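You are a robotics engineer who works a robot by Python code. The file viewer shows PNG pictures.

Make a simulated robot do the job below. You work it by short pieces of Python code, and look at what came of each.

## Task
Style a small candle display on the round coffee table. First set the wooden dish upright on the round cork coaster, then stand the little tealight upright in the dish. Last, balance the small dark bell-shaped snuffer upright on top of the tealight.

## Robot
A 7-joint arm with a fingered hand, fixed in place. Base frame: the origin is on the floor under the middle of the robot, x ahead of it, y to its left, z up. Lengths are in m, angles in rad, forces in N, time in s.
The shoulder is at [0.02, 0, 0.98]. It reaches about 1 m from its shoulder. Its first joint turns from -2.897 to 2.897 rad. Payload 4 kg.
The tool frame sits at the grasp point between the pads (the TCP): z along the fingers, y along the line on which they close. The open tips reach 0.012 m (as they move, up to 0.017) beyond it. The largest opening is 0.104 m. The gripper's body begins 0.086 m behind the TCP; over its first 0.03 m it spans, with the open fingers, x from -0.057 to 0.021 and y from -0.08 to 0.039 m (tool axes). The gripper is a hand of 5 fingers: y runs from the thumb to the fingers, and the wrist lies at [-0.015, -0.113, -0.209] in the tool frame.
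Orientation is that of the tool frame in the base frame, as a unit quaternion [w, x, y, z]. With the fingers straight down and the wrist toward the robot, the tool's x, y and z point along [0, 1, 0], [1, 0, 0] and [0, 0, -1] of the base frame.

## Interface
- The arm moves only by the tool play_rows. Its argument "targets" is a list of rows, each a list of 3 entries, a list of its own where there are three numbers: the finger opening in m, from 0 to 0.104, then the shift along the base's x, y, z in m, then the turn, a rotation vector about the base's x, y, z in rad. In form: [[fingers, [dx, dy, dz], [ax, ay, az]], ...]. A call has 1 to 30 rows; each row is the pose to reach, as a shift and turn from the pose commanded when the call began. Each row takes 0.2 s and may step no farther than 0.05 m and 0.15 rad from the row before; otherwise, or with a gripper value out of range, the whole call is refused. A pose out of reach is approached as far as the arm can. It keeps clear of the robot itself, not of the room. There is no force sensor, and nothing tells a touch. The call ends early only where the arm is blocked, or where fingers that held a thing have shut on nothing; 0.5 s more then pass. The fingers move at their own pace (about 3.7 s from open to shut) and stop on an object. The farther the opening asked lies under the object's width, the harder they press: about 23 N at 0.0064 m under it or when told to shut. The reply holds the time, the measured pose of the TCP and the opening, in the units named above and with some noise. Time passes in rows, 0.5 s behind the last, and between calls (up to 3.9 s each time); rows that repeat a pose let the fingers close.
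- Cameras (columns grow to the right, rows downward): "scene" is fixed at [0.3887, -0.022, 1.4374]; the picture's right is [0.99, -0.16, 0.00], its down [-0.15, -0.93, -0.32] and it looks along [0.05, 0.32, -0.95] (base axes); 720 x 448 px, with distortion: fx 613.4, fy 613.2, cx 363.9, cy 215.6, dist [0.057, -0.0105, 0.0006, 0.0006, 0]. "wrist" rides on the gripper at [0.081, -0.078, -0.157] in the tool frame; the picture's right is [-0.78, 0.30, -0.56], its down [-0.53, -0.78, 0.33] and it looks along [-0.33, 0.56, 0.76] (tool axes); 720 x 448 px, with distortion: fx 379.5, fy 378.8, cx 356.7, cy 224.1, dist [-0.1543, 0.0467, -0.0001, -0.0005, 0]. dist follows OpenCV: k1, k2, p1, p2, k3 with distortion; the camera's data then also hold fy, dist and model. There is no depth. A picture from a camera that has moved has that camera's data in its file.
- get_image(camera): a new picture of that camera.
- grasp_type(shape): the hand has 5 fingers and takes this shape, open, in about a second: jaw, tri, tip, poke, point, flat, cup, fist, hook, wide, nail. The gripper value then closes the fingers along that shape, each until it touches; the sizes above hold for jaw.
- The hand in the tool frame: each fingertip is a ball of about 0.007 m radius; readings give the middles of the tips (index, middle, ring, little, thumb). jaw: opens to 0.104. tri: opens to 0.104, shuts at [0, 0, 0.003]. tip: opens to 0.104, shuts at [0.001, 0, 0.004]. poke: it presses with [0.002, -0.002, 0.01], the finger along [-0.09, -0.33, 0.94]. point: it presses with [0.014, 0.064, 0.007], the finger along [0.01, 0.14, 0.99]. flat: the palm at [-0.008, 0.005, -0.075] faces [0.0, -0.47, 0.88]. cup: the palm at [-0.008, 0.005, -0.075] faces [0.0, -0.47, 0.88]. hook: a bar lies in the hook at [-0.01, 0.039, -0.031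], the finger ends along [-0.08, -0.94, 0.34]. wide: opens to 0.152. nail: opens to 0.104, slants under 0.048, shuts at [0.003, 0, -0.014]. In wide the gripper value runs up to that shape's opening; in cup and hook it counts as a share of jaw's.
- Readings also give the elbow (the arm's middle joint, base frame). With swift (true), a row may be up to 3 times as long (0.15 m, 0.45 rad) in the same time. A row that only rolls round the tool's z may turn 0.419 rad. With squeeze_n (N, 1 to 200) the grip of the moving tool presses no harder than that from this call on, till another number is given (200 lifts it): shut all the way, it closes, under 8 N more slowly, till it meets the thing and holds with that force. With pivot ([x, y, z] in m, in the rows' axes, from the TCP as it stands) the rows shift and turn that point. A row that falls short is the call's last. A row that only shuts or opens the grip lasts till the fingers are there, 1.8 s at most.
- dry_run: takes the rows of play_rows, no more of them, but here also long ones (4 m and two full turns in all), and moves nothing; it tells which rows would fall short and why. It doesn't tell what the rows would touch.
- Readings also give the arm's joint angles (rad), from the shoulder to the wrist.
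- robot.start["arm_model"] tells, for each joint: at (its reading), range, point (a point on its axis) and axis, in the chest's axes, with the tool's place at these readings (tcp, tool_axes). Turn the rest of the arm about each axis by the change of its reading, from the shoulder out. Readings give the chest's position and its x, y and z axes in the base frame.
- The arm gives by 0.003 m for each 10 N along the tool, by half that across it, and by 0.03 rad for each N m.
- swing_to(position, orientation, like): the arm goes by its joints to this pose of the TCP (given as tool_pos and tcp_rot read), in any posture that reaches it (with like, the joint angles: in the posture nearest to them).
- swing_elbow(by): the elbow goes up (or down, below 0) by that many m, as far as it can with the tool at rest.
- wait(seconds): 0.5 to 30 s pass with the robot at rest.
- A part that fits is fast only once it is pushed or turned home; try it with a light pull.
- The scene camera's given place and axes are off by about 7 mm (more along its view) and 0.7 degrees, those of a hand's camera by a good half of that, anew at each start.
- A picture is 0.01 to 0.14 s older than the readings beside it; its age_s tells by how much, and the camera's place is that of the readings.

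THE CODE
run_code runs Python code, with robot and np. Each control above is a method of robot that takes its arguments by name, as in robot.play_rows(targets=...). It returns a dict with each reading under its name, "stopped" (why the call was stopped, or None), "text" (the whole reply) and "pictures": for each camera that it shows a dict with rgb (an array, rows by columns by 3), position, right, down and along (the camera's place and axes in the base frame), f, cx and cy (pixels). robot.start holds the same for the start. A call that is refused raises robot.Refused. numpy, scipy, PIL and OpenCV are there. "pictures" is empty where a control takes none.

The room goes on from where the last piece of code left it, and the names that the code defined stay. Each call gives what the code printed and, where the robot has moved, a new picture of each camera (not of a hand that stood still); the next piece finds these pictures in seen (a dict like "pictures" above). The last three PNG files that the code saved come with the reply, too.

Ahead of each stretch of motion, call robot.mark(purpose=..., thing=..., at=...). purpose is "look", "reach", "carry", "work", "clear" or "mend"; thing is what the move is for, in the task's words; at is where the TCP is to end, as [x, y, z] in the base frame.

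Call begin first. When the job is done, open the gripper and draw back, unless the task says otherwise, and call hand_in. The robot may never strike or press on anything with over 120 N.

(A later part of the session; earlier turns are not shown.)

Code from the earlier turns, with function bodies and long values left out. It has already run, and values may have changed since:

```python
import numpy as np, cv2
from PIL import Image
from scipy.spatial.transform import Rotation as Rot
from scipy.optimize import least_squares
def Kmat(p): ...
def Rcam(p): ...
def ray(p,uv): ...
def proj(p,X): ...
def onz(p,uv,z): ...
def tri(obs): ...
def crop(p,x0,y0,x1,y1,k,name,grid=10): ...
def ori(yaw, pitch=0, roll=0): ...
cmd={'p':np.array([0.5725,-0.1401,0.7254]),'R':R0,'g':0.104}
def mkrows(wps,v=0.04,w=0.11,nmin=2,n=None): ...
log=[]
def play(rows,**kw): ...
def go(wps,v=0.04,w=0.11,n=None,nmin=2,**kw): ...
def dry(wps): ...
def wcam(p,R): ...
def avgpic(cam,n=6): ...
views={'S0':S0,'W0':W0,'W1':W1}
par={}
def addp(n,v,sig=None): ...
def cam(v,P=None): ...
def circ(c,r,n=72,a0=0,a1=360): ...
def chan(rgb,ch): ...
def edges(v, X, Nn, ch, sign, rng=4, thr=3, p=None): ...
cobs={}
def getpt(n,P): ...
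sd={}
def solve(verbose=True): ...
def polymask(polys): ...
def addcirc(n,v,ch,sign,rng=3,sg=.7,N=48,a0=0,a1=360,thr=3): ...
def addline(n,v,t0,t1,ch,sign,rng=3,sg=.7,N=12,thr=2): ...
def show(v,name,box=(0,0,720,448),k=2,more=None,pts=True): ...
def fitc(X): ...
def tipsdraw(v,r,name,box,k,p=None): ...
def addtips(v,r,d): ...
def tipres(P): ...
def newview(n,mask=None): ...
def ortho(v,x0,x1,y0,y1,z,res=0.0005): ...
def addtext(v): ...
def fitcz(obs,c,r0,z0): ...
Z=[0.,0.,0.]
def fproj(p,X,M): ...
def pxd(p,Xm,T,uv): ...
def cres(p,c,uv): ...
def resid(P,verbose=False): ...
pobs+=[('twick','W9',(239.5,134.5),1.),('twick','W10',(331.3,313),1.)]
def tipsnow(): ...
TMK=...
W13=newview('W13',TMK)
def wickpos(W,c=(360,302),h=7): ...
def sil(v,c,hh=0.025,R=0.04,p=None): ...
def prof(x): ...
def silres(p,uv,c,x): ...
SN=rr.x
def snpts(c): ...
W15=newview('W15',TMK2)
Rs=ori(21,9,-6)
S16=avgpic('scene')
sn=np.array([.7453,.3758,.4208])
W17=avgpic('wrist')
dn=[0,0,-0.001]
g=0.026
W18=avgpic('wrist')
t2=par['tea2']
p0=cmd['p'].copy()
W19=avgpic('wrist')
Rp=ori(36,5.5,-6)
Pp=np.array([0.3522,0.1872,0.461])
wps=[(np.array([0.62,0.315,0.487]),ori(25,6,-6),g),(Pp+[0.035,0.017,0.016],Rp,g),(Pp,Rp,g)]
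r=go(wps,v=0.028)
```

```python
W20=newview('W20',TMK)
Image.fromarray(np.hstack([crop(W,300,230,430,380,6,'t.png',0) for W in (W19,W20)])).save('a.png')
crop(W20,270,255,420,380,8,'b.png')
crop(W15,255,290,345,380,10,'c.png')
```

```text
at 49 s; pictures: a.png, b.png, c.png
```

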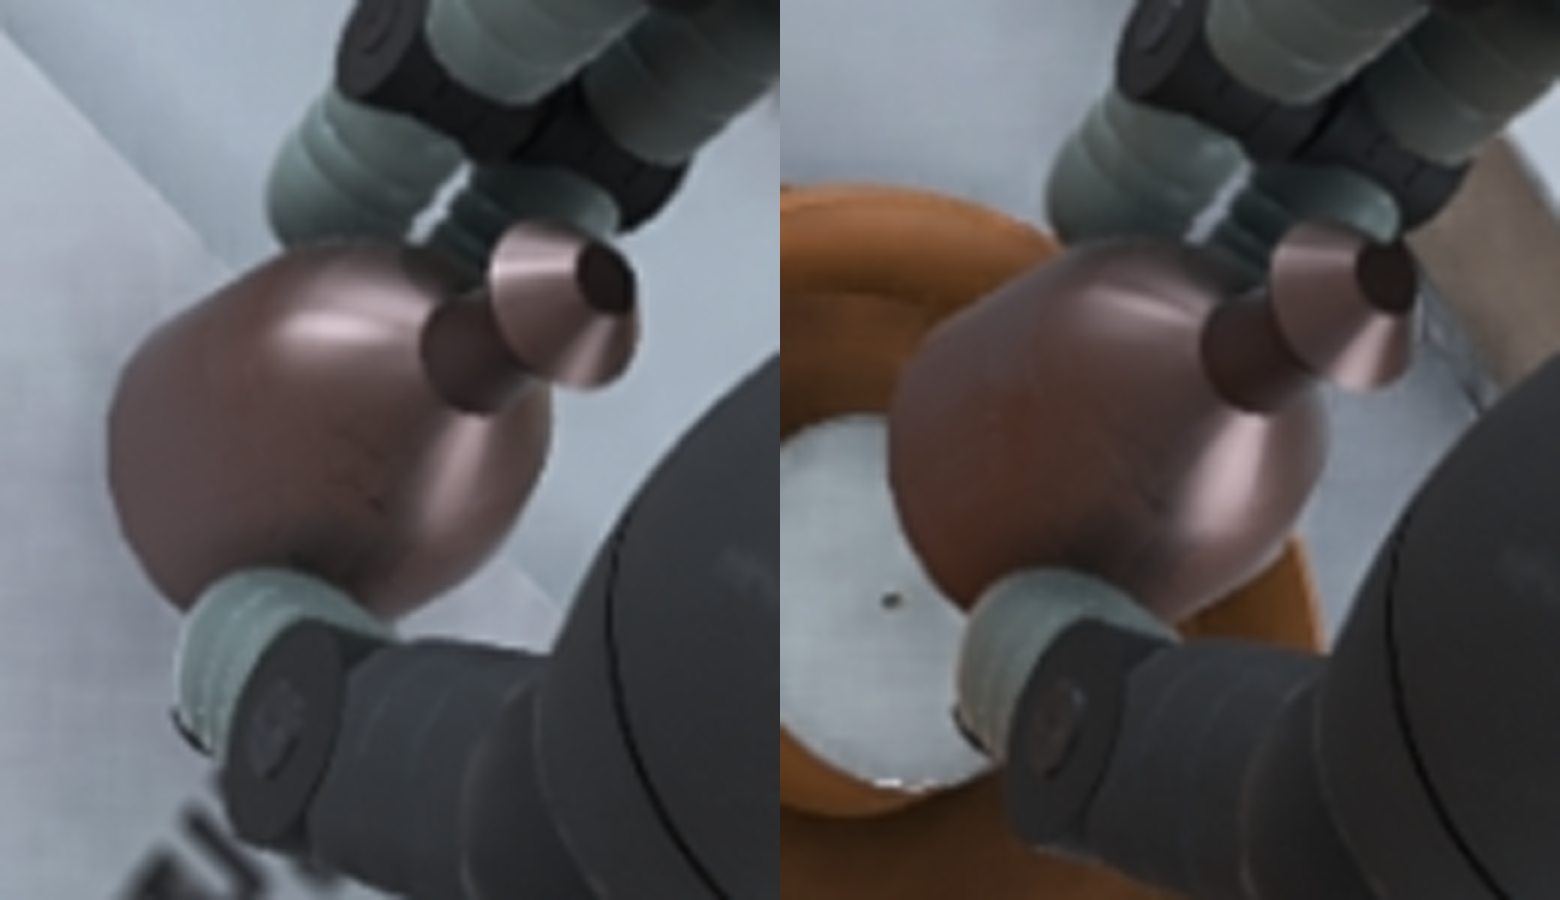

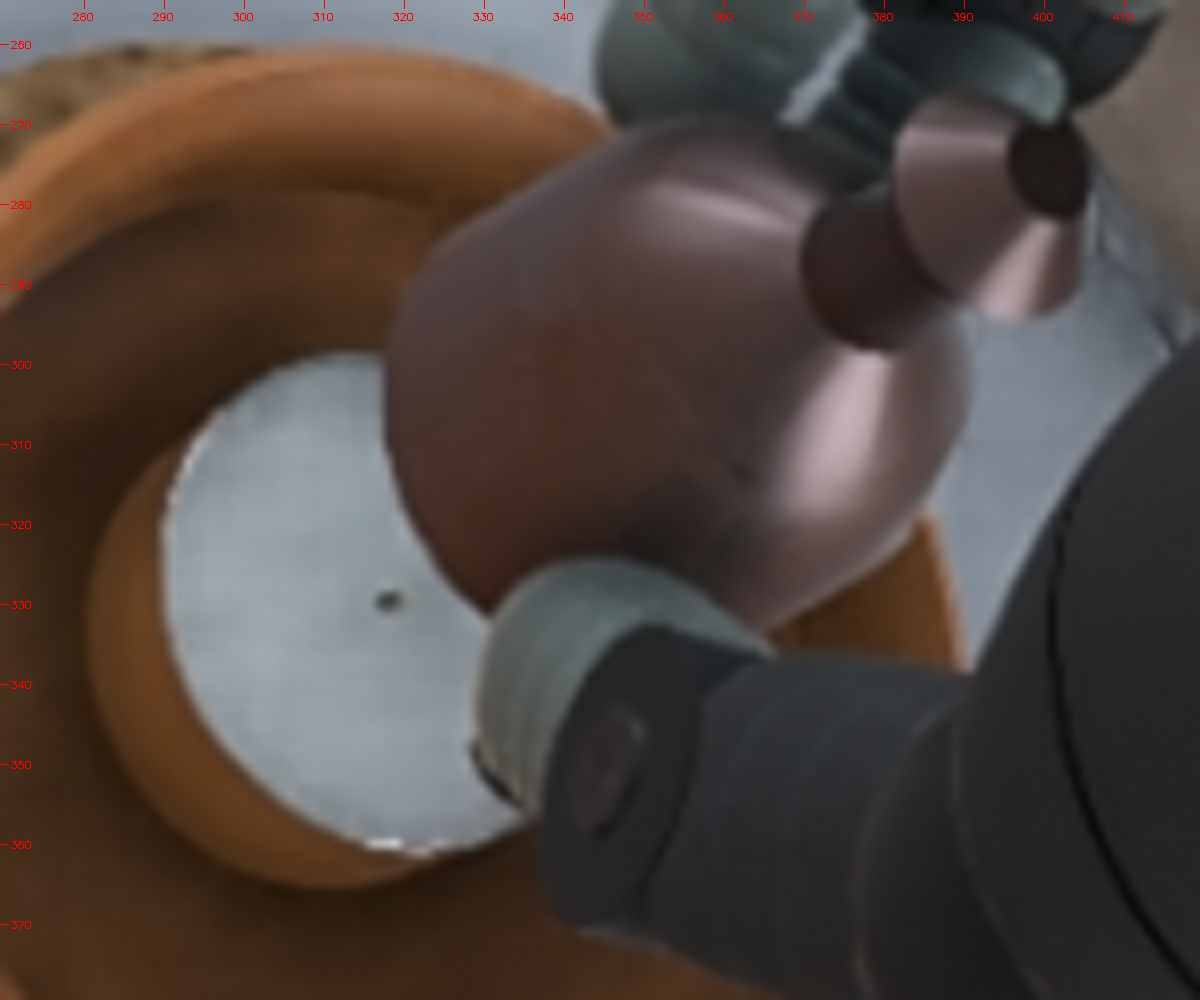

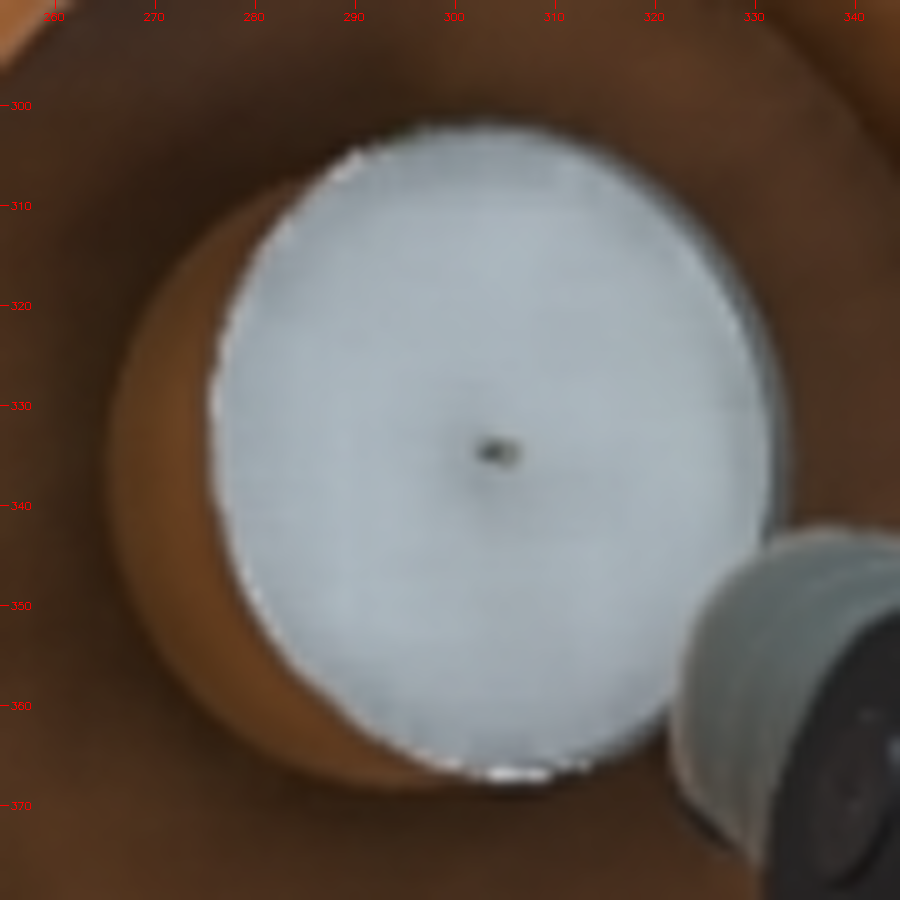

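```python
cobs[('tea2','W15')]=(np.array([(480,120),(355,150),(270,235),(215,360),(212,490),(260,630),(370,738),(520,783),(620,758),(793,460),(765,320),(700,215),(600,143)])/10+[254.5,289.5],.6)
cobs[('tea2','W20')]=(np.array([(350,350),(270,370),(200,430),(163,520),(168,630),(210,735),(290,815),(410,857),(490,843)])/8+[269.5,254.5],.6)
addp('twick2',[.352,.187,.419]);pobs+=[('twick2','W15',(304,334.7),.5),('twick2','W20',(318,329.6),.5)]
addcirc('table','W20','rb',1,4,1.,40,125,190);addline('lL','W20',.25,.44,'y',1,4);addcirc('coast','W20','rb',-1,3,1.,16,100,190);addcirc('dish3','W20','rb',-1,3,1.,10,40,75)
pobs.append(('cFR','W20',(434,23.5),1.))
solve(False)
for n in ('zb','table','coast','dish3','tea','twick','tea2','twick2','wcam','nW15','nW20'): print(n,par[n],sd[n])
for v in ('W15','W20','S16'): print(cres(cam(v),par['tea2'],cobs[('tea2',v)][0]).round(1))
# camera in tool frame
def toolcam(v):
    p=cam(v,{'wcam':par['wcam']});L=views[v]['log'];Ri=L['Rm'].inv();q=dict(p)
    q.update(position=Ri.apply(p['position']-L['pm']),right=Ri.apply(p['right']),down=Ri.apply(p['down']),along=Ri.apply(p['along']));return q
TC=[toolcam(v) for v in views if v[0]=='W' and 'log' in views[v]]
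tc=dict(TC[0]);tc.update({k:np.mean([q[k] for q in TC],axis=0) for k in ('position','right','down','along')})
print(np.std([q['position'] for q in TC],axis=0))
def fitsn(W,silpts,top,x0,wz):
    def f(x):
        R=Rot.from_rotvec([x[3],x[4],0])*Rot.from_euler('x',180,degrees=True);Ri=R.inv()
        q=dict(tc);q.update(position=Ri.apply(tc['position']-x[:3]),right=Ri.apply(tc['right']),down=Ri.apply(tc['down']),along=Ri.apply(tc['along']))
        return np.r_[silres(q,silpts,[0,0,0],SN2)/.0003,(proj(q,[0,0,HT])-top)/.3,(x[2]-x0[2])*wz]
    rr=least_squares(f,x0,x_scale=[.001]*3+[.02]*2);x=rr.x
    return x[:3],(Rot.from_rotvec([x[3],x[4],0])).apply([0,0,-1.]),rr.fun
SN2=SN.copy();SN2[6]=.0171;SN2[10]=.0067;HT=.0505
cv=lambda a:np.array(a)/6+[299.5,229.5]
s17=cv([(97,465),(120,375),(165,337),(230,305),(290,265),(370,250),(110,560),(170,640),(300,684),(410,628),(500,560),(543,430),(530,217),(485,260),(590,379),(633,325)]);t17=cv((600,264))
s19=cv([(107,450),(130,365),(165,328),(225,290),(290,252),(360,240),(125,535),(175,605),(430,598),(500,545),(551,425),(540,222),(491,270),(590,390),(638,335)]);t19=cv((605,280))
L=W17['log'];b17=L['Rm'].inv().apply(sn-L['pm']);a17=L['Rm'].inv().apply([0,0,1.]);print('true17',b17,a17)
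b,a,f=fitsn(W17,s17,t17,np.r_[b17,0.15,0.1],1/.0003);print(b,a,f.round(1))
b2,a2,f=fitsn(W19,s19,t19,np.r_[b17-[0,0,.0008],0.1,0.1],1/.0003);print(b2,a2,f.round(1))
bb=b2+(b17-b);aa=a2+(a17-a);aa/=np.linalg.norm(aa)
L=W20['log'];print('base',L['pm']+L['Rm'].apply(bb),'axis',L['Rm'].apply(aa),L['Rm'].apply(a2))
```

```text
zb [0.4205] [0.0014]
table [0.591  0.2496 0.387  0.3334] [0.0014 0.0006 0.0015 0.0005]
coast [0.3526 0.1897 0.3902 0.05  ] [0.0012 0.0005 0.0016 0.0002]
dish3 [0.3535 0.1886 0.4164 0.0473] [0.0012 0.0007 0.0016 0.0005]
tea [0.3527 0.3295 0.4042 0.019 ] [0.0014 0.0008 0.0016 0.0001]
twick [0.3519 0.3293 0.4037] [0.0014 0.0007 0.0016]
tea2 [0.3502 0.1857 0.4153 0.0191] [0.0012 0.0005 0.0016 0.0001]
twick2 [0.3484 0.1858 0.4161] [0.0025 0.0006 0.0043]
wcam [-0.0037 -0.0023 -0.001   0.0078  0.0038 -0.0009] [0.0005 0.0006 0.0017 0.0015 0.0012 0.0013]
nW15 [-0.0008 -0.0007  0.0002  0.0013 -0.0011  0.0009] [0.0004 0.0004 0.0003 0.0012 0.0012 0.0012]
nW20 [ 0.0006 -0.0005 -0.0004  0.0016  0.0003 -0.0004] [0.0004 0.0004 0.0003 0.0011 0.0011 0.0012]
[ 0.1  0.7  0.1  0.  -0.1  0.1 -0.1  0.5  0.3  0.1  0.1  0.2  0.2]
[ 0.   0.5  0.7  0.4 -0.2  0.1  0.1  0.5  0.2]
[-0.1 -0.2 -0.1 -0.3 -0.3 -0.4 -0.4 -0.4 -0.5 -0.3 -0.2 -0.3 -0.2  0.1
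 -0.   0.3]
[0.0006 0.0007 0.001 ]
true17 [-0.002  -0.0016  0.0176] [ 0.1     0.1513 -0.9834]
[-0.002  -0.0018  0.0175] [ 0.0993  0.1643 -0.9814] [-1.2  0.8  0.6 -1.6  0.1  1.8  1.2  1.  -0.5 -0.4  1.3  0.2 -0.3  0.4
  0.9  1.4  0.5  0.5 -0.6]
[-0.0023  0.0011  0.0169] [ 0.104   0.074  -0.9918] [ 0.2 -0.4 -1.4 -0.5  0.4  0.4  0.3 -0.2 -0.8 -0.9 -0.8  0.  -0.1  0.3
  0.9  0.2 -0.   0.3]
base [0.3546 0.1882 0.4445] axis [-0.0322 -0.0197  0.9993] [-0.0212 -0.0125  0.9997]
at 49 s; pictures: none, as the robot has not moved
```

```python
b15=np.array([(290,178),(200,232),(135,330),(106,460),(130,600),(200,708),(300,773),(390,790)])/10+[254.5,289.5]
b20=np.array([(160,458),(108,530),(86,630),(110,740),(170,825),(250,873),(330,888)])/8+[269.5,254.5]
def incam(p,c,R):
    Ri=R.inv();q=dict(p);q.update(position=Ri.apply(p['position']-c),right=Ri.apply(p['right']),down=Ri.apply(p['down']),along=Ri.apply(p['along']));return q
def f(x,vs=('W15','W20')):
    R=Rot.from_rotvec([x[3],x[4],0]);o=[]
    for v,b in (('W15',b15),('W20',b20)):
        if v not in vs: continue
        q=incam(cam(v),x[:3],R);o+=[cres(q,np.array([0,0,0,x[6]]),cobs[('tea2',v)][0]),cres(q,np.array([0,0,-x[5],x[6]-x[7]]),b)]
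    return np.concatenate(o+[[(x[6]-.0191)/.0002]])
rr=least_squares(f,[.35,.186,.416,0,0,.016,.019,0],x_scale=[.001]*3+[.02]*2+[.001]*3);print(rr.x,np.sqrt(np.diag(np.linalg.inv(rr.jac.T@rr.jac)))*.3,rr.fun.std())
# size check with the held tealight, whose depth is known
for nm,W in (('W13',W13),):
    pts=np.array([(650,272),(560,315),(522,420),(545,540),(695,650),(790,605),(833,490),(800,375),(730,297)])/5+[224.5,209.5]
    rr=least_squares(lambda x:cres(cam(nm),np.r_[x,.0191],pts),[.353,.189,.436]);print(rr.x,rr.x-W['log']['pm'],rr.fun.round(1))
for v in ('W15','W20'):
    rr=least_squares(lambda x:cres(cam(v),np.r_[x,.0191],cobs[('tea2',v)][0]),[.353,.189,.42]);print(v,rr.x)
for z in (.413,.4153,.418,.42):
    print(z,[least_squares(lambda x:cres(cam(v),np.r_[x[:2],z,x[2]],cobs[('tea2',v)][0]),[.353,.189,.019]).x for v in ('W15','W20','S16')])
crop(S16,285,262,357,330,12,'a.png')
crop(W15,200,245,390,435,5,'b.png')
```

```text
[0.3497 0.1858 0.4163 0.0043 0.0102 0.0153 0.0192 0.0001] [0.0003 0.0001 0.0006 0.0061 0.0088 0.0004 0.0001 0.0001] 0.20597866384883462
[0.3535 0.1883 0.4368] [0.0012 0.0006 0.002 ] [ 0.4  0.4 -0.4 -0.3  0.3 -0.   0.3 -0.6 -0.3]
W15 [0.3497 0.1858 0.4164]
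W20 [0.3492 0.1857 0.4173]
0.413 [array([0.3514, 0.1854, 0.0194]), array([0.3516, 0.1857, 0.0195]), array([0.3505, 0.1859, 0.0188])]
0.4153 [array([0.3502, 0.1857, 0.0192]), array([0.3503, 0.1857, 0.0193]), array([0.3506, 0.1854, 0.0187])]
0.418 [array([0.3488, 0.186 , 0.0189]), array([0.3487, 0.1857, 0.019 ]), array([0.3507, 0.1849, 0.0187])]
0.42 [array([0.3478, 0.1862, 0.0188]), array([0.3476, 0.1857, 0.0188]), array([0.3507, 0.1845, 0.0187])]
at 49 s; pictures: a.png, b.png
```

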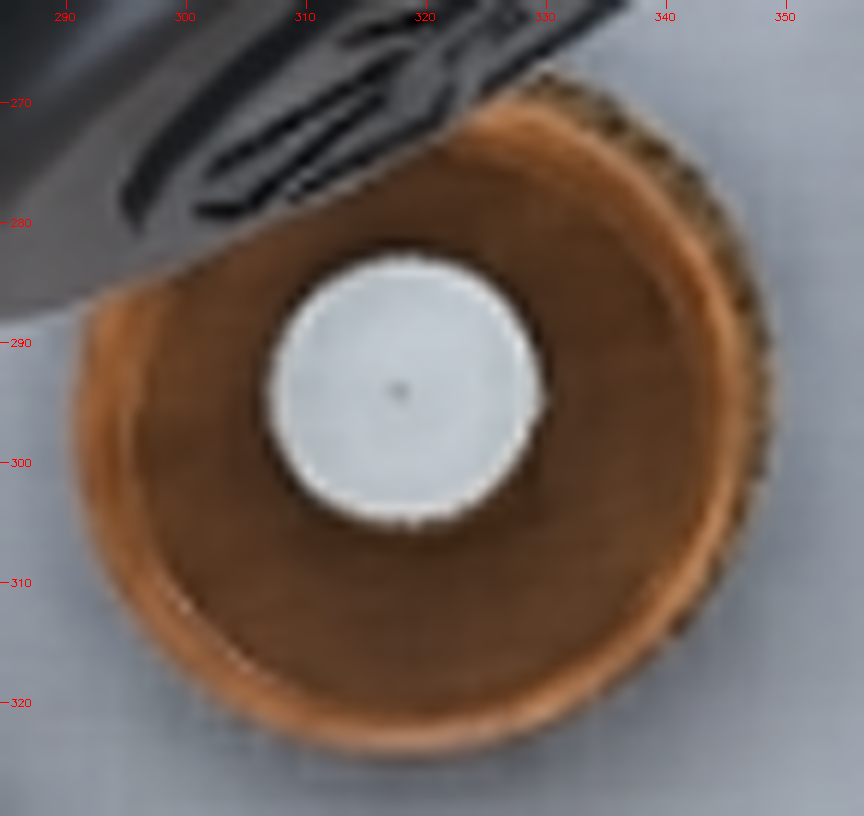

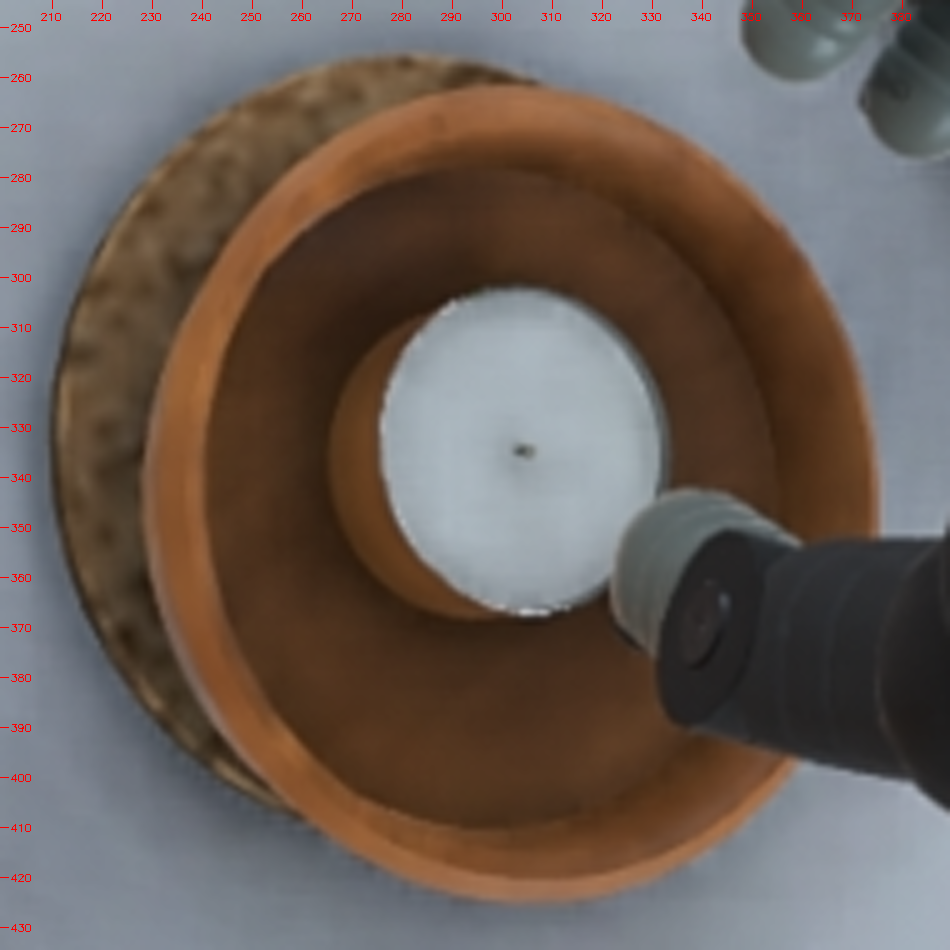

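```python
am=(aa+a2)/np.linalg.norm(aa+a2)
def inworld(v,b,a):
    p=cam(v);M=Rcam(p);Mt=Rcam(tc)
    return p['position']+(Mt@(b-tc['position']))@M,(Mt@a)@M
Bw,Aw=inworld('W20',bb,am);print(Bw,Aw)
T=np.array([0.3499,0.1858,0.416])
dR=Rot.from_rotvec(np.cross(Aw,[0,0,1]))
Rn=dR*cmd['R']
Pn=cmd['p']+(T+[0,0,.004]-Bw)+cmd['R'].apply(bb)-Rn.apply(bb);print(Pn)
robot.mark(purpose='carry',thing='snuffer',at=[float(x) for x in Pn-[0,0,.005]])
r=go([(Pn+[0.0005,0.0003,.009],Rn,g),(Pn,Rn,g)],v=0.006)
W21=newview('W21',TMK)
addcirc('table','W21','rb',1,4,1.,40,125,190);addline('lL','W21',.25,.44,'y',1,4);addcirc('coast','W21','rb',-1,4,1.,16,100,190);addcirc('dish3','W21','rb',-1,4,1.,10,50,85)
solve(False)
Bw,Aw=inworld('W21',bb,am);print(Bw,Aw,par['tea2'],par['nW21'])
show('W21','a.png',(280,250,420,380),8,np.r_[circ(T,.0191)[0],circ(T-[0,0,.0155],.0191)[0],circ(Bw,.0171)[0]],False)
```

```text
[0.3545 0.1881 0.444 ] [-0.0257 -0.0177  0.9995]
[0.348  0.1852 0.4371]
time: 50.2
tool_pos: [0.3473, 0.1859, 0.438]
tcp_rot: [-0.032, 0.453, 0.889, 0.056]
opening: 0.0296
shape: tri
fingertips: [[0.0083, 0.0212, 0.0048], [-0.0084, 0.0207, 0.004], [-0.0252, -0.0071, -0.0607], [-0.0357, -0.0068, -0.0673], [0.0003, -0.0216, 0.0019]]
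joint angles: [-0.115, 1.543, 0.145, 1.937, -0.351, -0.956, -0.225]
elbow: [0.3978, 0.0447, 0.9911]
joints allow a turn about the tool's z of: [5.411, -5.585]
chest position: [0.0013, -0.0008, 0.9807]
chest axes: [[1.0, 0.0, 0.0], [0.0, 1.0, 0.0], [0.0, 0.0, 1.0]]
stopped None cmd [0.348  0.1852 0.4371] dp [-0.0007  0.0007  0.0009] dR [ 0.0056 -0.0032 -0.0036]
[0.35   0.1859 0.4209] [-0.0023 -0.0032  1.    ] [0.3502 0.1857 0.4154 0.0191] [-0.0003  0.0003 -0.0004 -0.0005 -0.0003  0.0003]
at 50 s; pictures: scene, wrist, a.png
```

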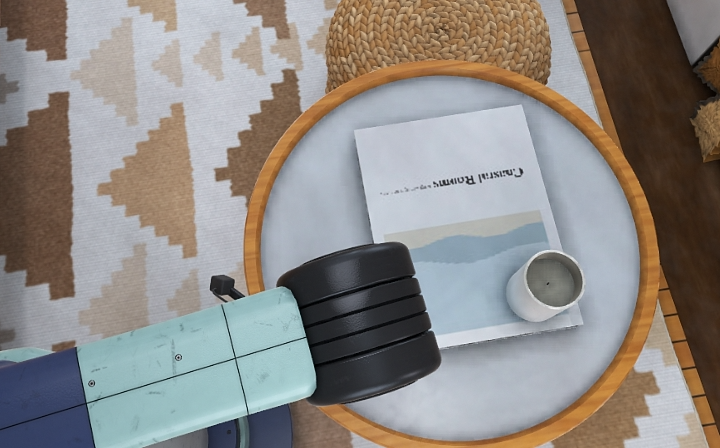

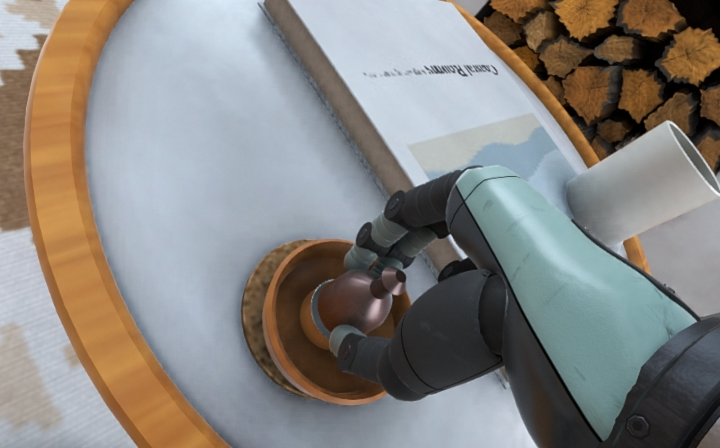

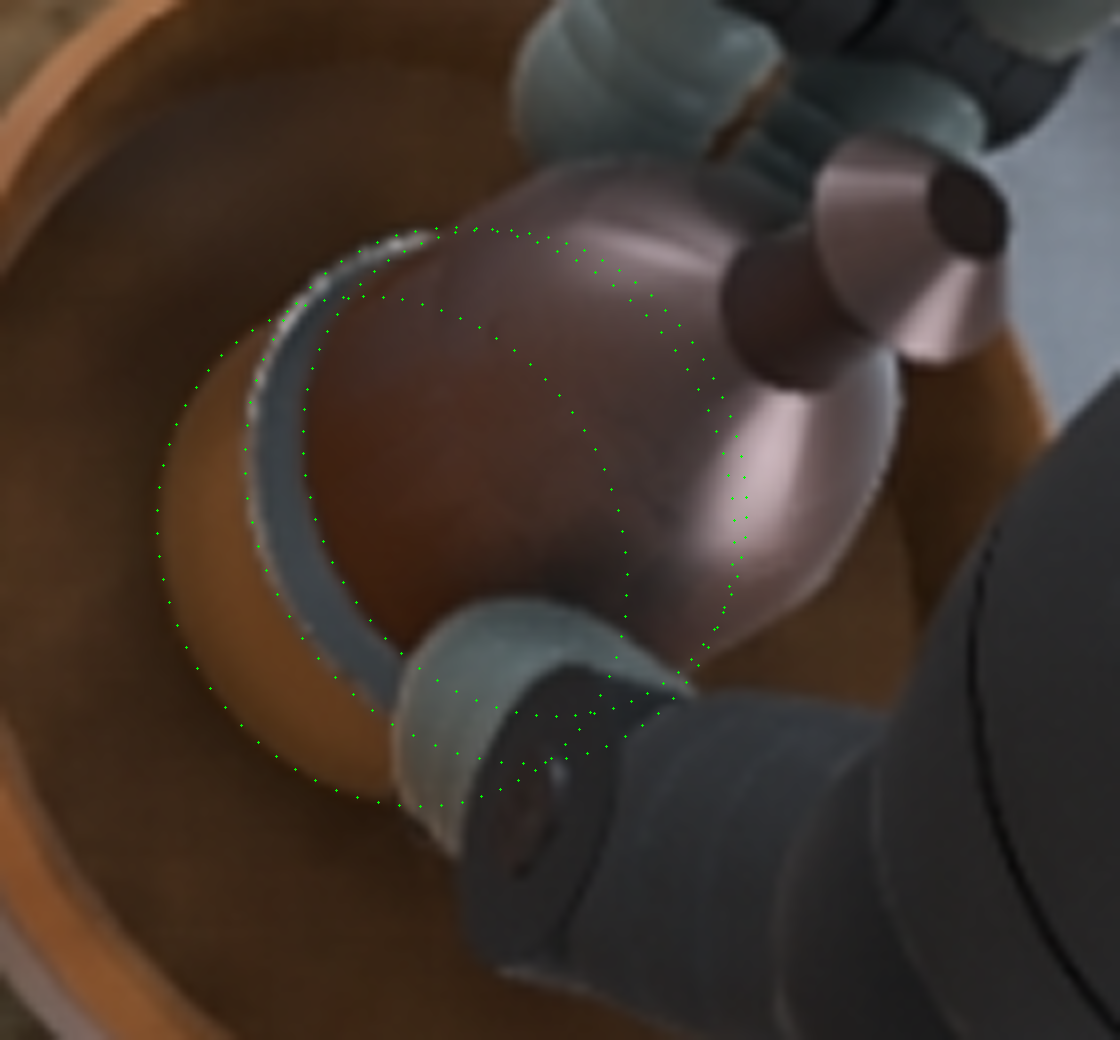

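```python
r=go([(cmd['p']+[0,0,-0.0066],Rn,g)],n=5)
W22=newview('W22',TMK)
addcirc('table','W22','rb',1,4,1.,40,125,190);addline('lL','W22',.25,.44,'y',1,4);addcirc('coast','W22','rb',-1,4,1.,16,100,190);addcirc('dish3','W22','rb',-1,4,1.,10,55,85)
solve(False)
Bw,Aw=inworld('W22',bb,am);print(Bw,Aw,par['tea2'],par['nW22'])
def knob(W):
    a=W['rgb'][270:286,392:406].astype(float)[...,0];w=np.clip(60-a,0,20);yy,xx=np.mgrid[270:286,392:406];return np.array([(w*xx).sum(),(w*yy).sum()])/w.sum()
for W in (W19,W20,W21,W22): print(knob(W))
show('W22','a.png',(280,250,420,380),8,np.r_[circ(T,.0191)[0],circ(T-[0,0,.0155],.0191)[0],circ(Bw,.0171)[0]],False)
```

```text
time: 51.4
tool_pos: [0.3482, 0.1857, 0.4322]
tcp_rot: [-0.031, 0.453, 0.889, 0.056]
opening: 0.03
shape: tri
fingertips: [[0.0083, 0.0212, 0.0048], [-0.0094, 0.0215, 0.0032], [-0.0252, -0.0071, -0.0607], [-0.0357, -0.0068, -0.0673], [0.0003, -0.0216, 0.0019]]
joint angles: [-0.115, 1.56, 0.143, 1.92, -0.354, -0.958, -0.223]
elbow: [0.3986, 0.0442, 0.9804]
joints allow a turn about the tool's z of: [6.283, -5.585]
chest position: [0.0013, -0.0008, 0.9807]
chest axes: [[1.0, 0.0, 0.0], [0.0, 1.0, 0.0], [0.0, 0.0, 1.0]]
stopped None cmd [0.348  0.1852 0.4305] dp [0.0002 0.0005 0.0017] dR [ 0.0047 -0.0049 -0.0037]
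[0.3505 0.186  0.4145] [-0.0029 -0.0039  1.    ] [0.3501 0.1857 0.4154 0.0191] [ 0.0003 -0.0002 -0.0006  0.0005  0.0007  0.0001]
[400.4403 276.3329]
[400.7296 275.5468]
[400.3895 275.9687]
[399.9323 276.1496]
at 51 s; pictures: scene, wrist, a.png
```

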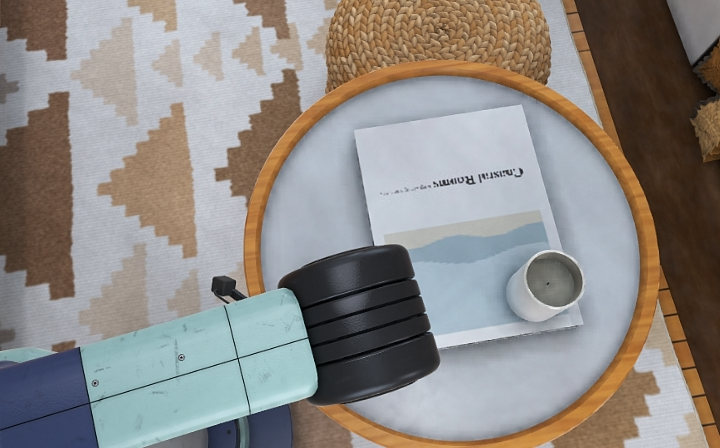

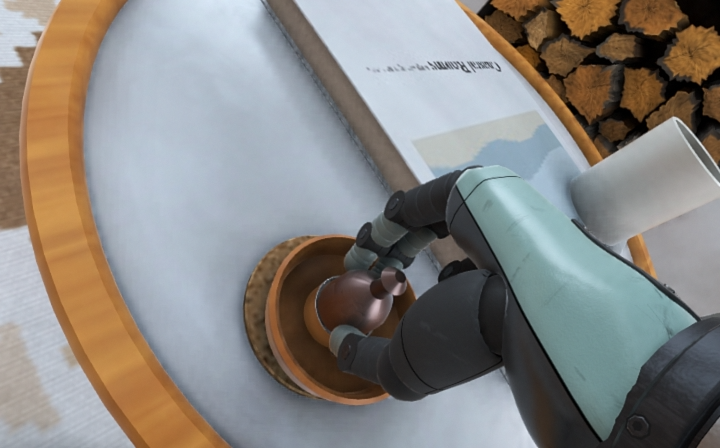

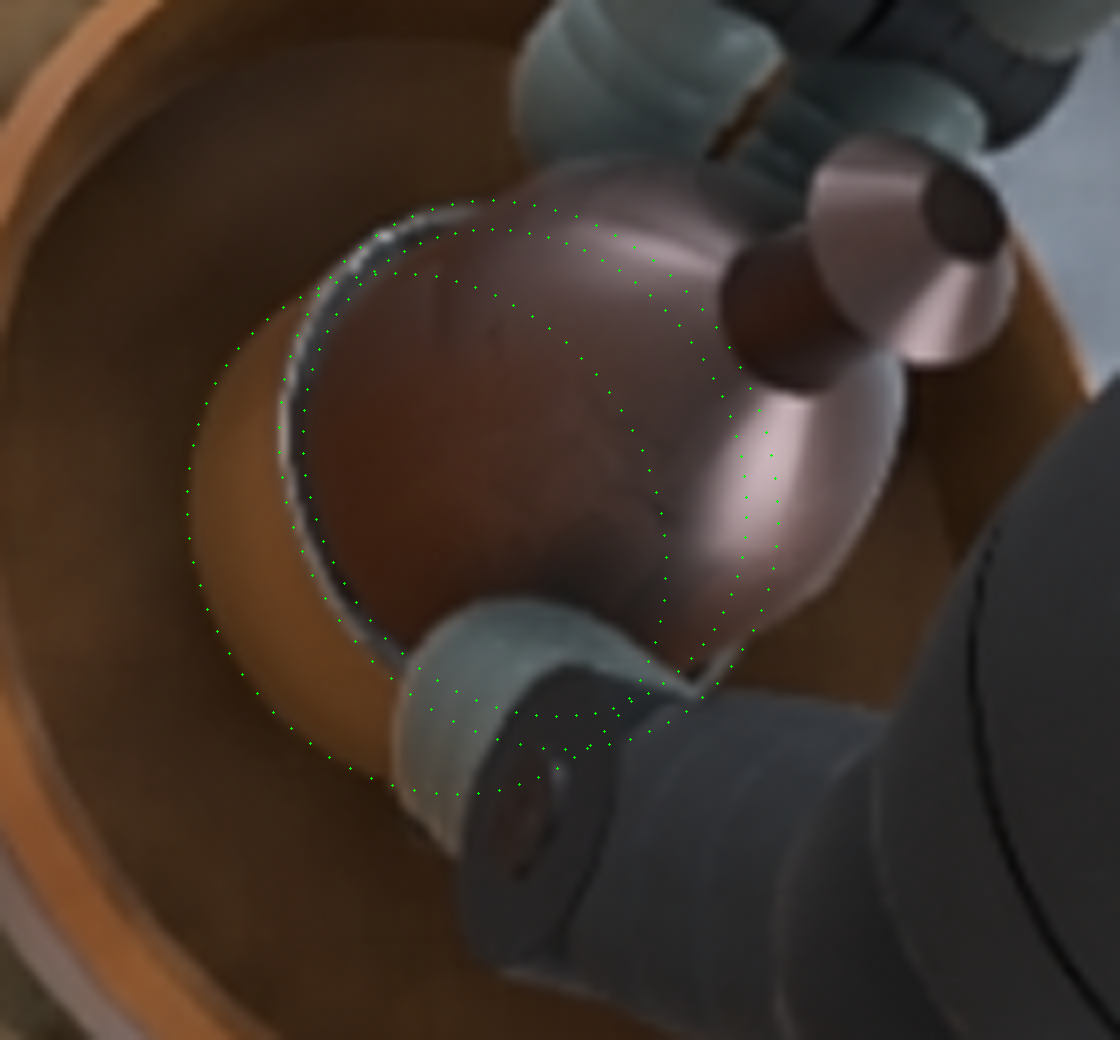

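```python
dn=[0,0,-0.0007]
r=play([[g,dn,Z],[g,dn,Z]],squeeze_n=1)
W23=avgpic('wrist')
for W in (W21,W22,W23): print(knob(W))
Image.fromarray(np.hstack([crop(W,295,235,425,380,6,'t.png',0) for W in (W22,W23)])).save('a.png')
```

```text
time: 52.4
tool_pos: [0.3487, 0.1845, 0.4301]
tcp_rot: [-0.031, 0.453, 0.889, 0.056]
opening: 0.0282
shape: tri
fingertips: [[0.0083, 0.0212, 0.0048], [-0.0089, 0.0217, 0.0037], [-0.0252, -0.006, -0.0582], [-0.0364, -0.0088, -0.0648], [-0.0002, -0.0207, 0.003]]
joint angles: [-0.115, 1.562, 0.143, 1.918, -0.354, -0.956, -0.223]
elbow: [0.3957, 0.0423, 0.9803]
joints allow a turn about the tool's z of: [6.283, -5.585]
chest position: [0.0013, -0.0008, 0.9807]
chest axes: [[1.0, 0.0, 0.0], [0.0, 1.0, 0.0], [0.0, 0.0, 1.0]]
stopped None cmd [0.348  0.1852 0.4298] dp [ 0.0007 -0.0007  0.0003] dR [ 0.0047 -0.0049 -0.0037]
[400.3895 275.9687]
[399.9323 276.1496]
[400.6264 275.9978]
at 52 s; pictures: scene, wrist, t.png, a.png
```

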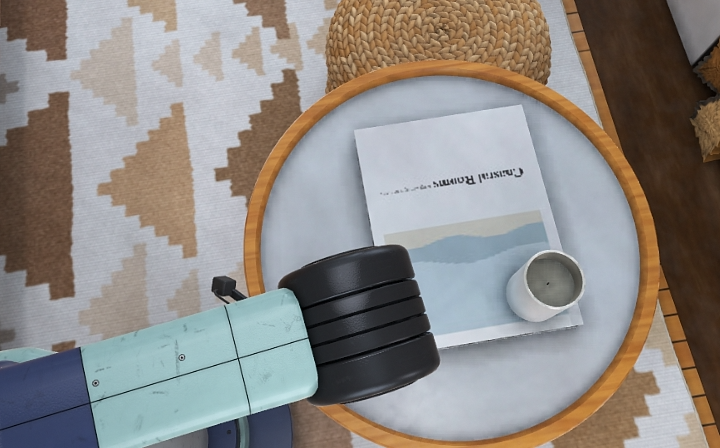

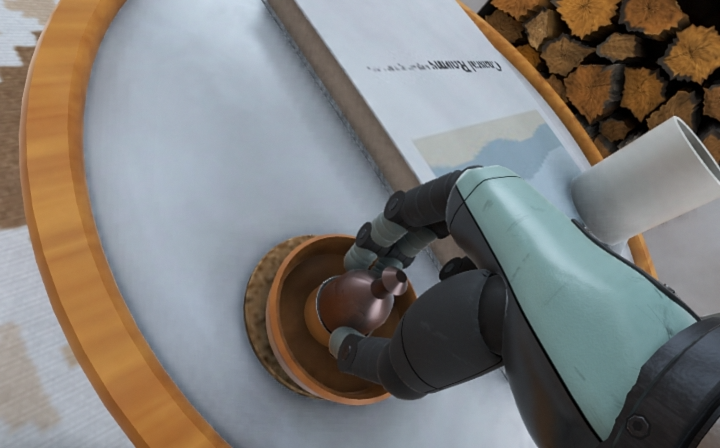

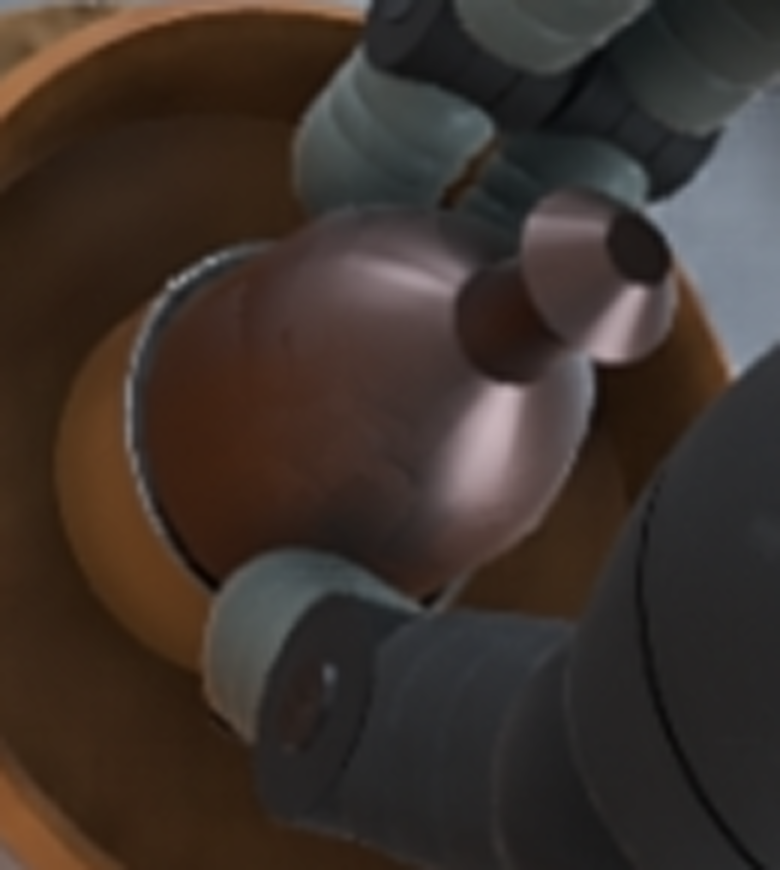

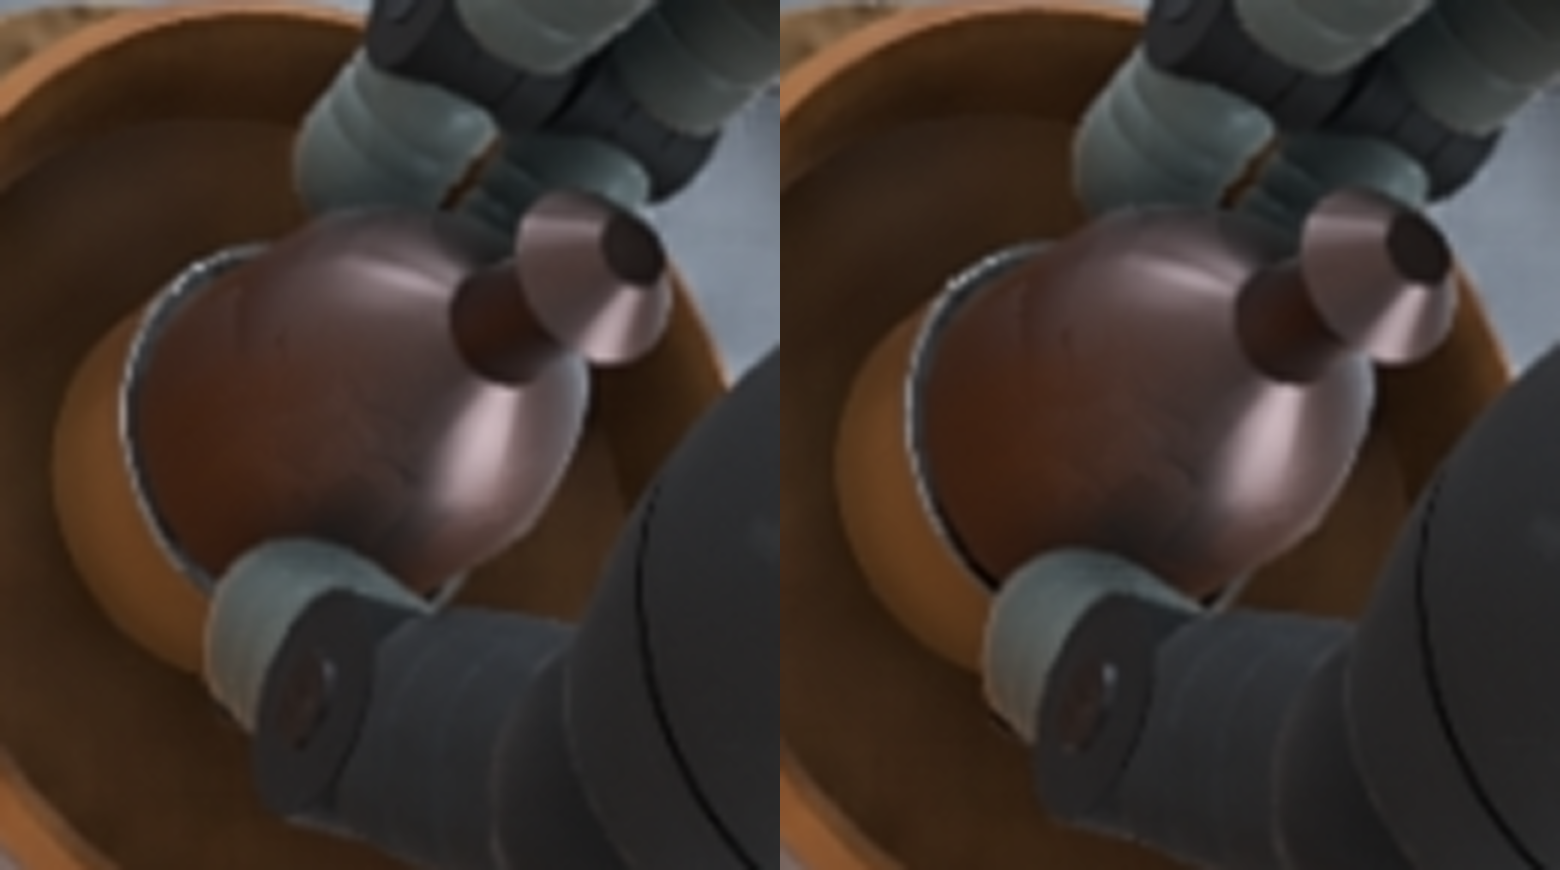

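```python
Pend=np.array([0.47,0.06,0.64])
robot.mark(purpose='clear',thing='snuffer',at=[float(x) for x in Pend])
r=play([[0.033,Z,Z],[0.038,Z,Z],[0.044,Z,Z]])
W24=avgpic('wrist')
Image.fromarray(np.hstack([crop(W,295,225,425,380,6,'t.png',0) for W in (W23,W24)])).save('a.png')
print(tipsnow())
```

```text
time: 54.0
tool_pos: [0.3487, 0.1845, 0.4297]
tcp_rot: [-0.031, 0.453, 0.889, 0.056]
opening: 0.0426
shape: tri
fingertips: [[0.0086, 0.0288, 0.0045], [-0.0086, 0.0285, 0.004], [-0.0238, -0.0074, -0.0549], [-0.0357, -0.008, -0.0623], [-0.0001, -0.0298, 0.0032]]
joint angles: [-0.115, 1.562, 0.143, 1.916, -0.354, -0.956, -0.223]
elbow: [0.3957, 0.0423, 0.9803]
joints allow a turn about the tool's z of: [6.283, -5.585]
chest position: [0.0013, -0.0008, 0.9807]
chest axes: [[1.0, 0.0, 0.0], [0.0, 1.0, 0.0], [0.0, 0.0, 1.0]]
stopped None cmd [0.348  0.1852 0.4298] dp [ 0.0007 -0.0007 -0.0001] dR [ 0.0047 -0.0049 -0.0037]
[[ 0.0083  0.0284  0.0035]
 [-0.009   0.0282  0.0037]
 [-0.024  -0.0071 -0.0556]
 [-0.0367 -0.009  -0.0621]
 [-0.0002 -0.0298  0.0029]]
at 54 s; pictures: scene, wrist, t.png, a.png
```

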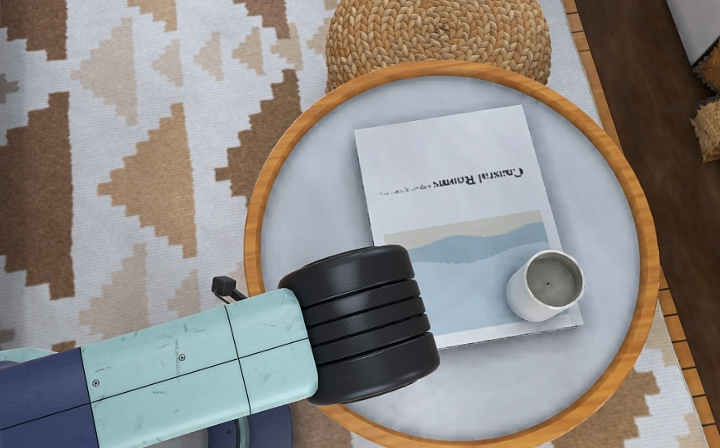

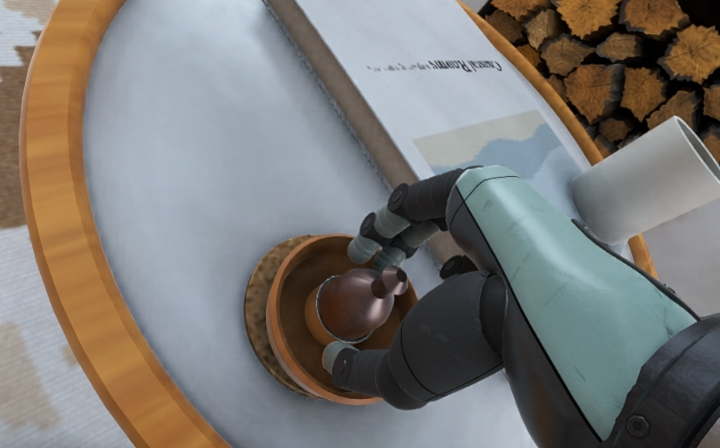

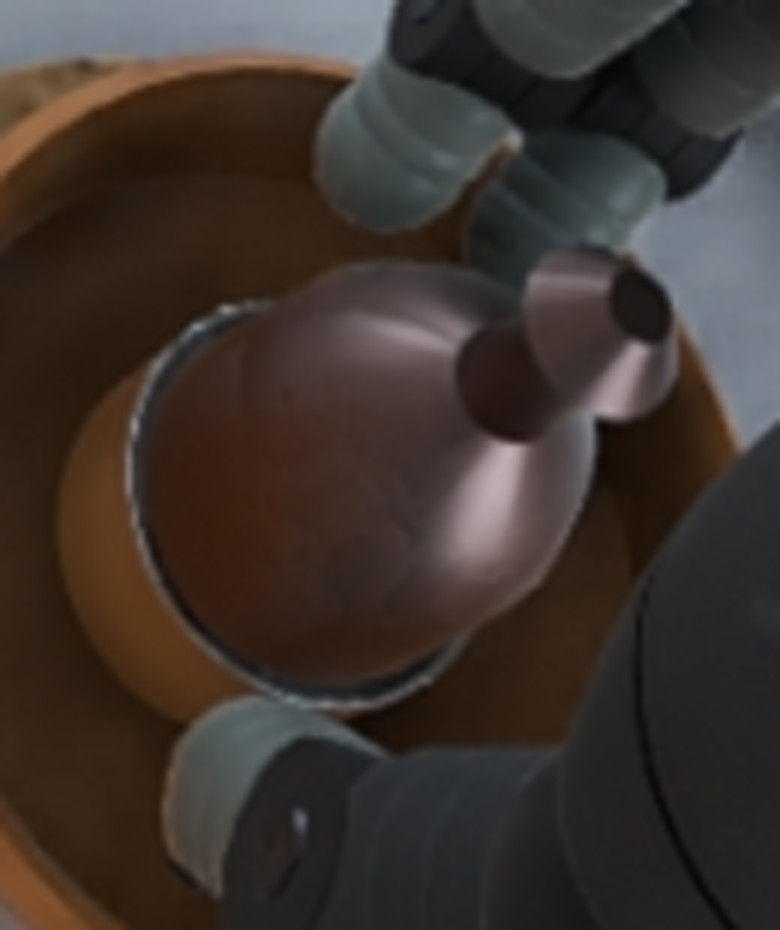

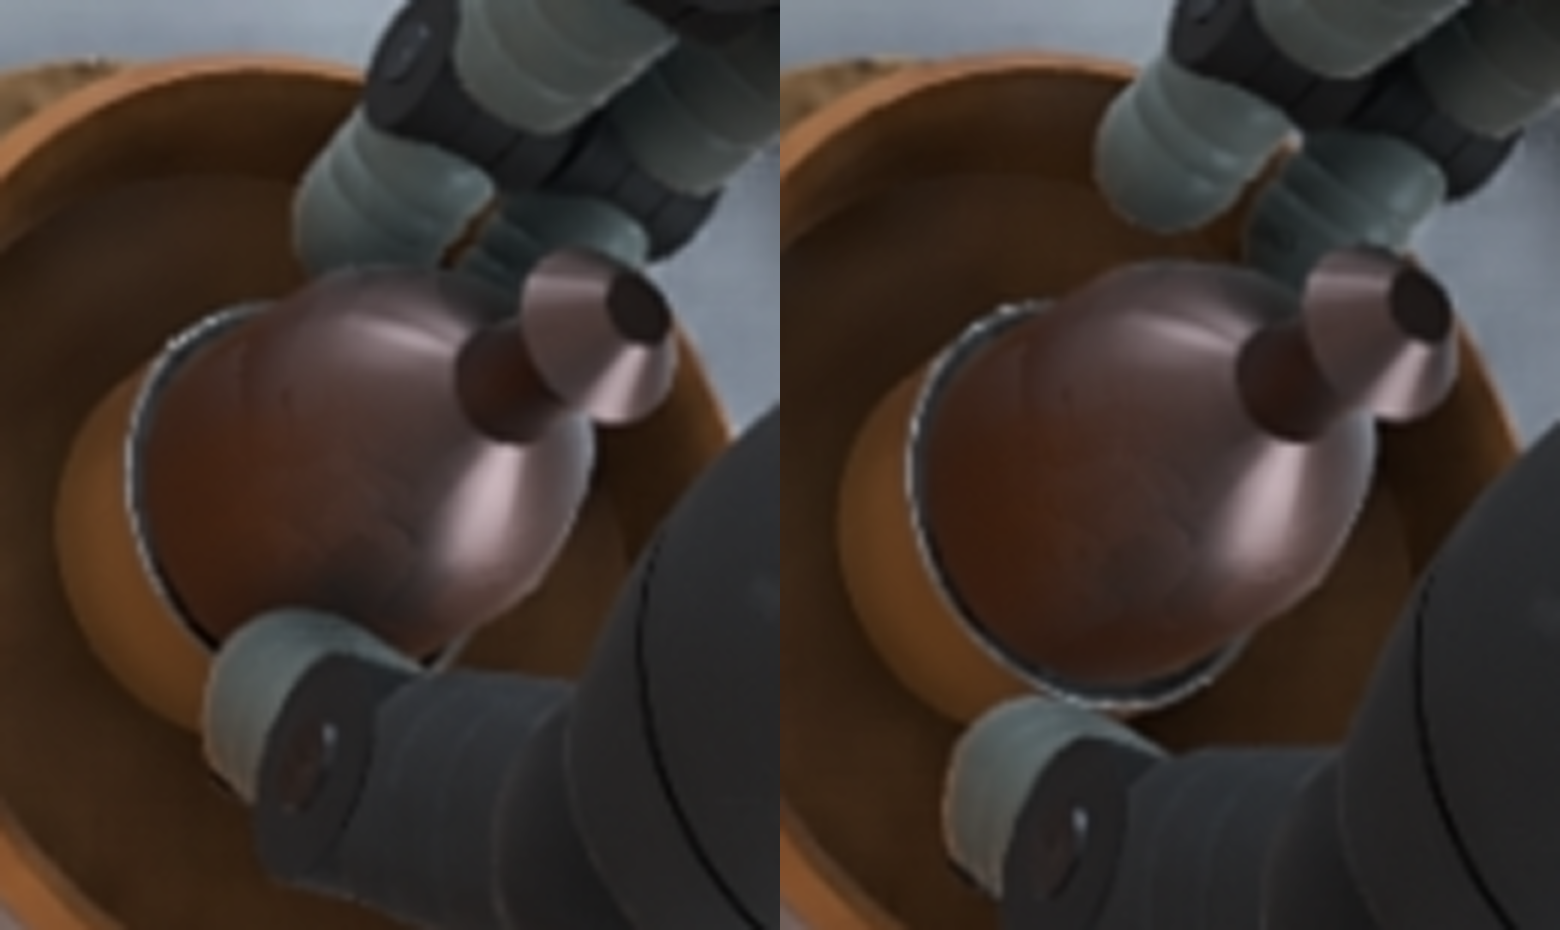

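```python
p0=cmd['p'].copy();Pend=np.array([0.37,0.05,0.61])
robot.mark(purpose='clear',thing='snuffer',at=[float(x) for x in Pend])
wps=[(p0+[0,0,0.02],Rn,0.044),(p0+[0,0,0.075],Rn,0.062),(Pend,ori(24,0,0),0.104)]
dry(wps)
r=go(wps,v=0.022)
```

```text
every row is in reach
fingertips at the last pose, as now bent (base frame): [[0.392, 0.069, 0.606], [0.4, 0.053, 0.606], [0.373, 0.025, 0.665], [0.377, 0.013, 0.672], [0.343, 0.038, 0.607]]
time: 57.6
tool_pos: [0.3699, 0.0488, 0.6103]
tcp_rot: [0.001, 0.544, 0.839, 0.0]
opening: 0.098
shape: tri
fingertips: [[0.0085, 0.0585, 0.0029], [-0.0084, 0.0591, 0.004], [-0.0238, -0.0074, -0.0549], [-0.0357, -0.008, -0.0623], [0.0001, -0.0581, 0.0021]]
joint angles: [0.098, 0.972, 0.047, 2.334, -0.367, -0.78, -0.161]
elbow: [0.3291, -0.0296, 1.1959]
joints allow a turn about the tool's z of: [6.283, -5.585]
chest position: [0.0013, -0.0008, 0.9807]
chest axes: [[1.0, 0.0, 0.0], [0.0, 1.0, 0.0], [0.0, 0.0, 1.0]]
stopped None cmd [0.37 0.05 0.61] dp [-0.0001 -0.0012  0.0003] dR [-0.0011 -0.0017  0.0014]
at 58 s; pictures: scene, wrist
```

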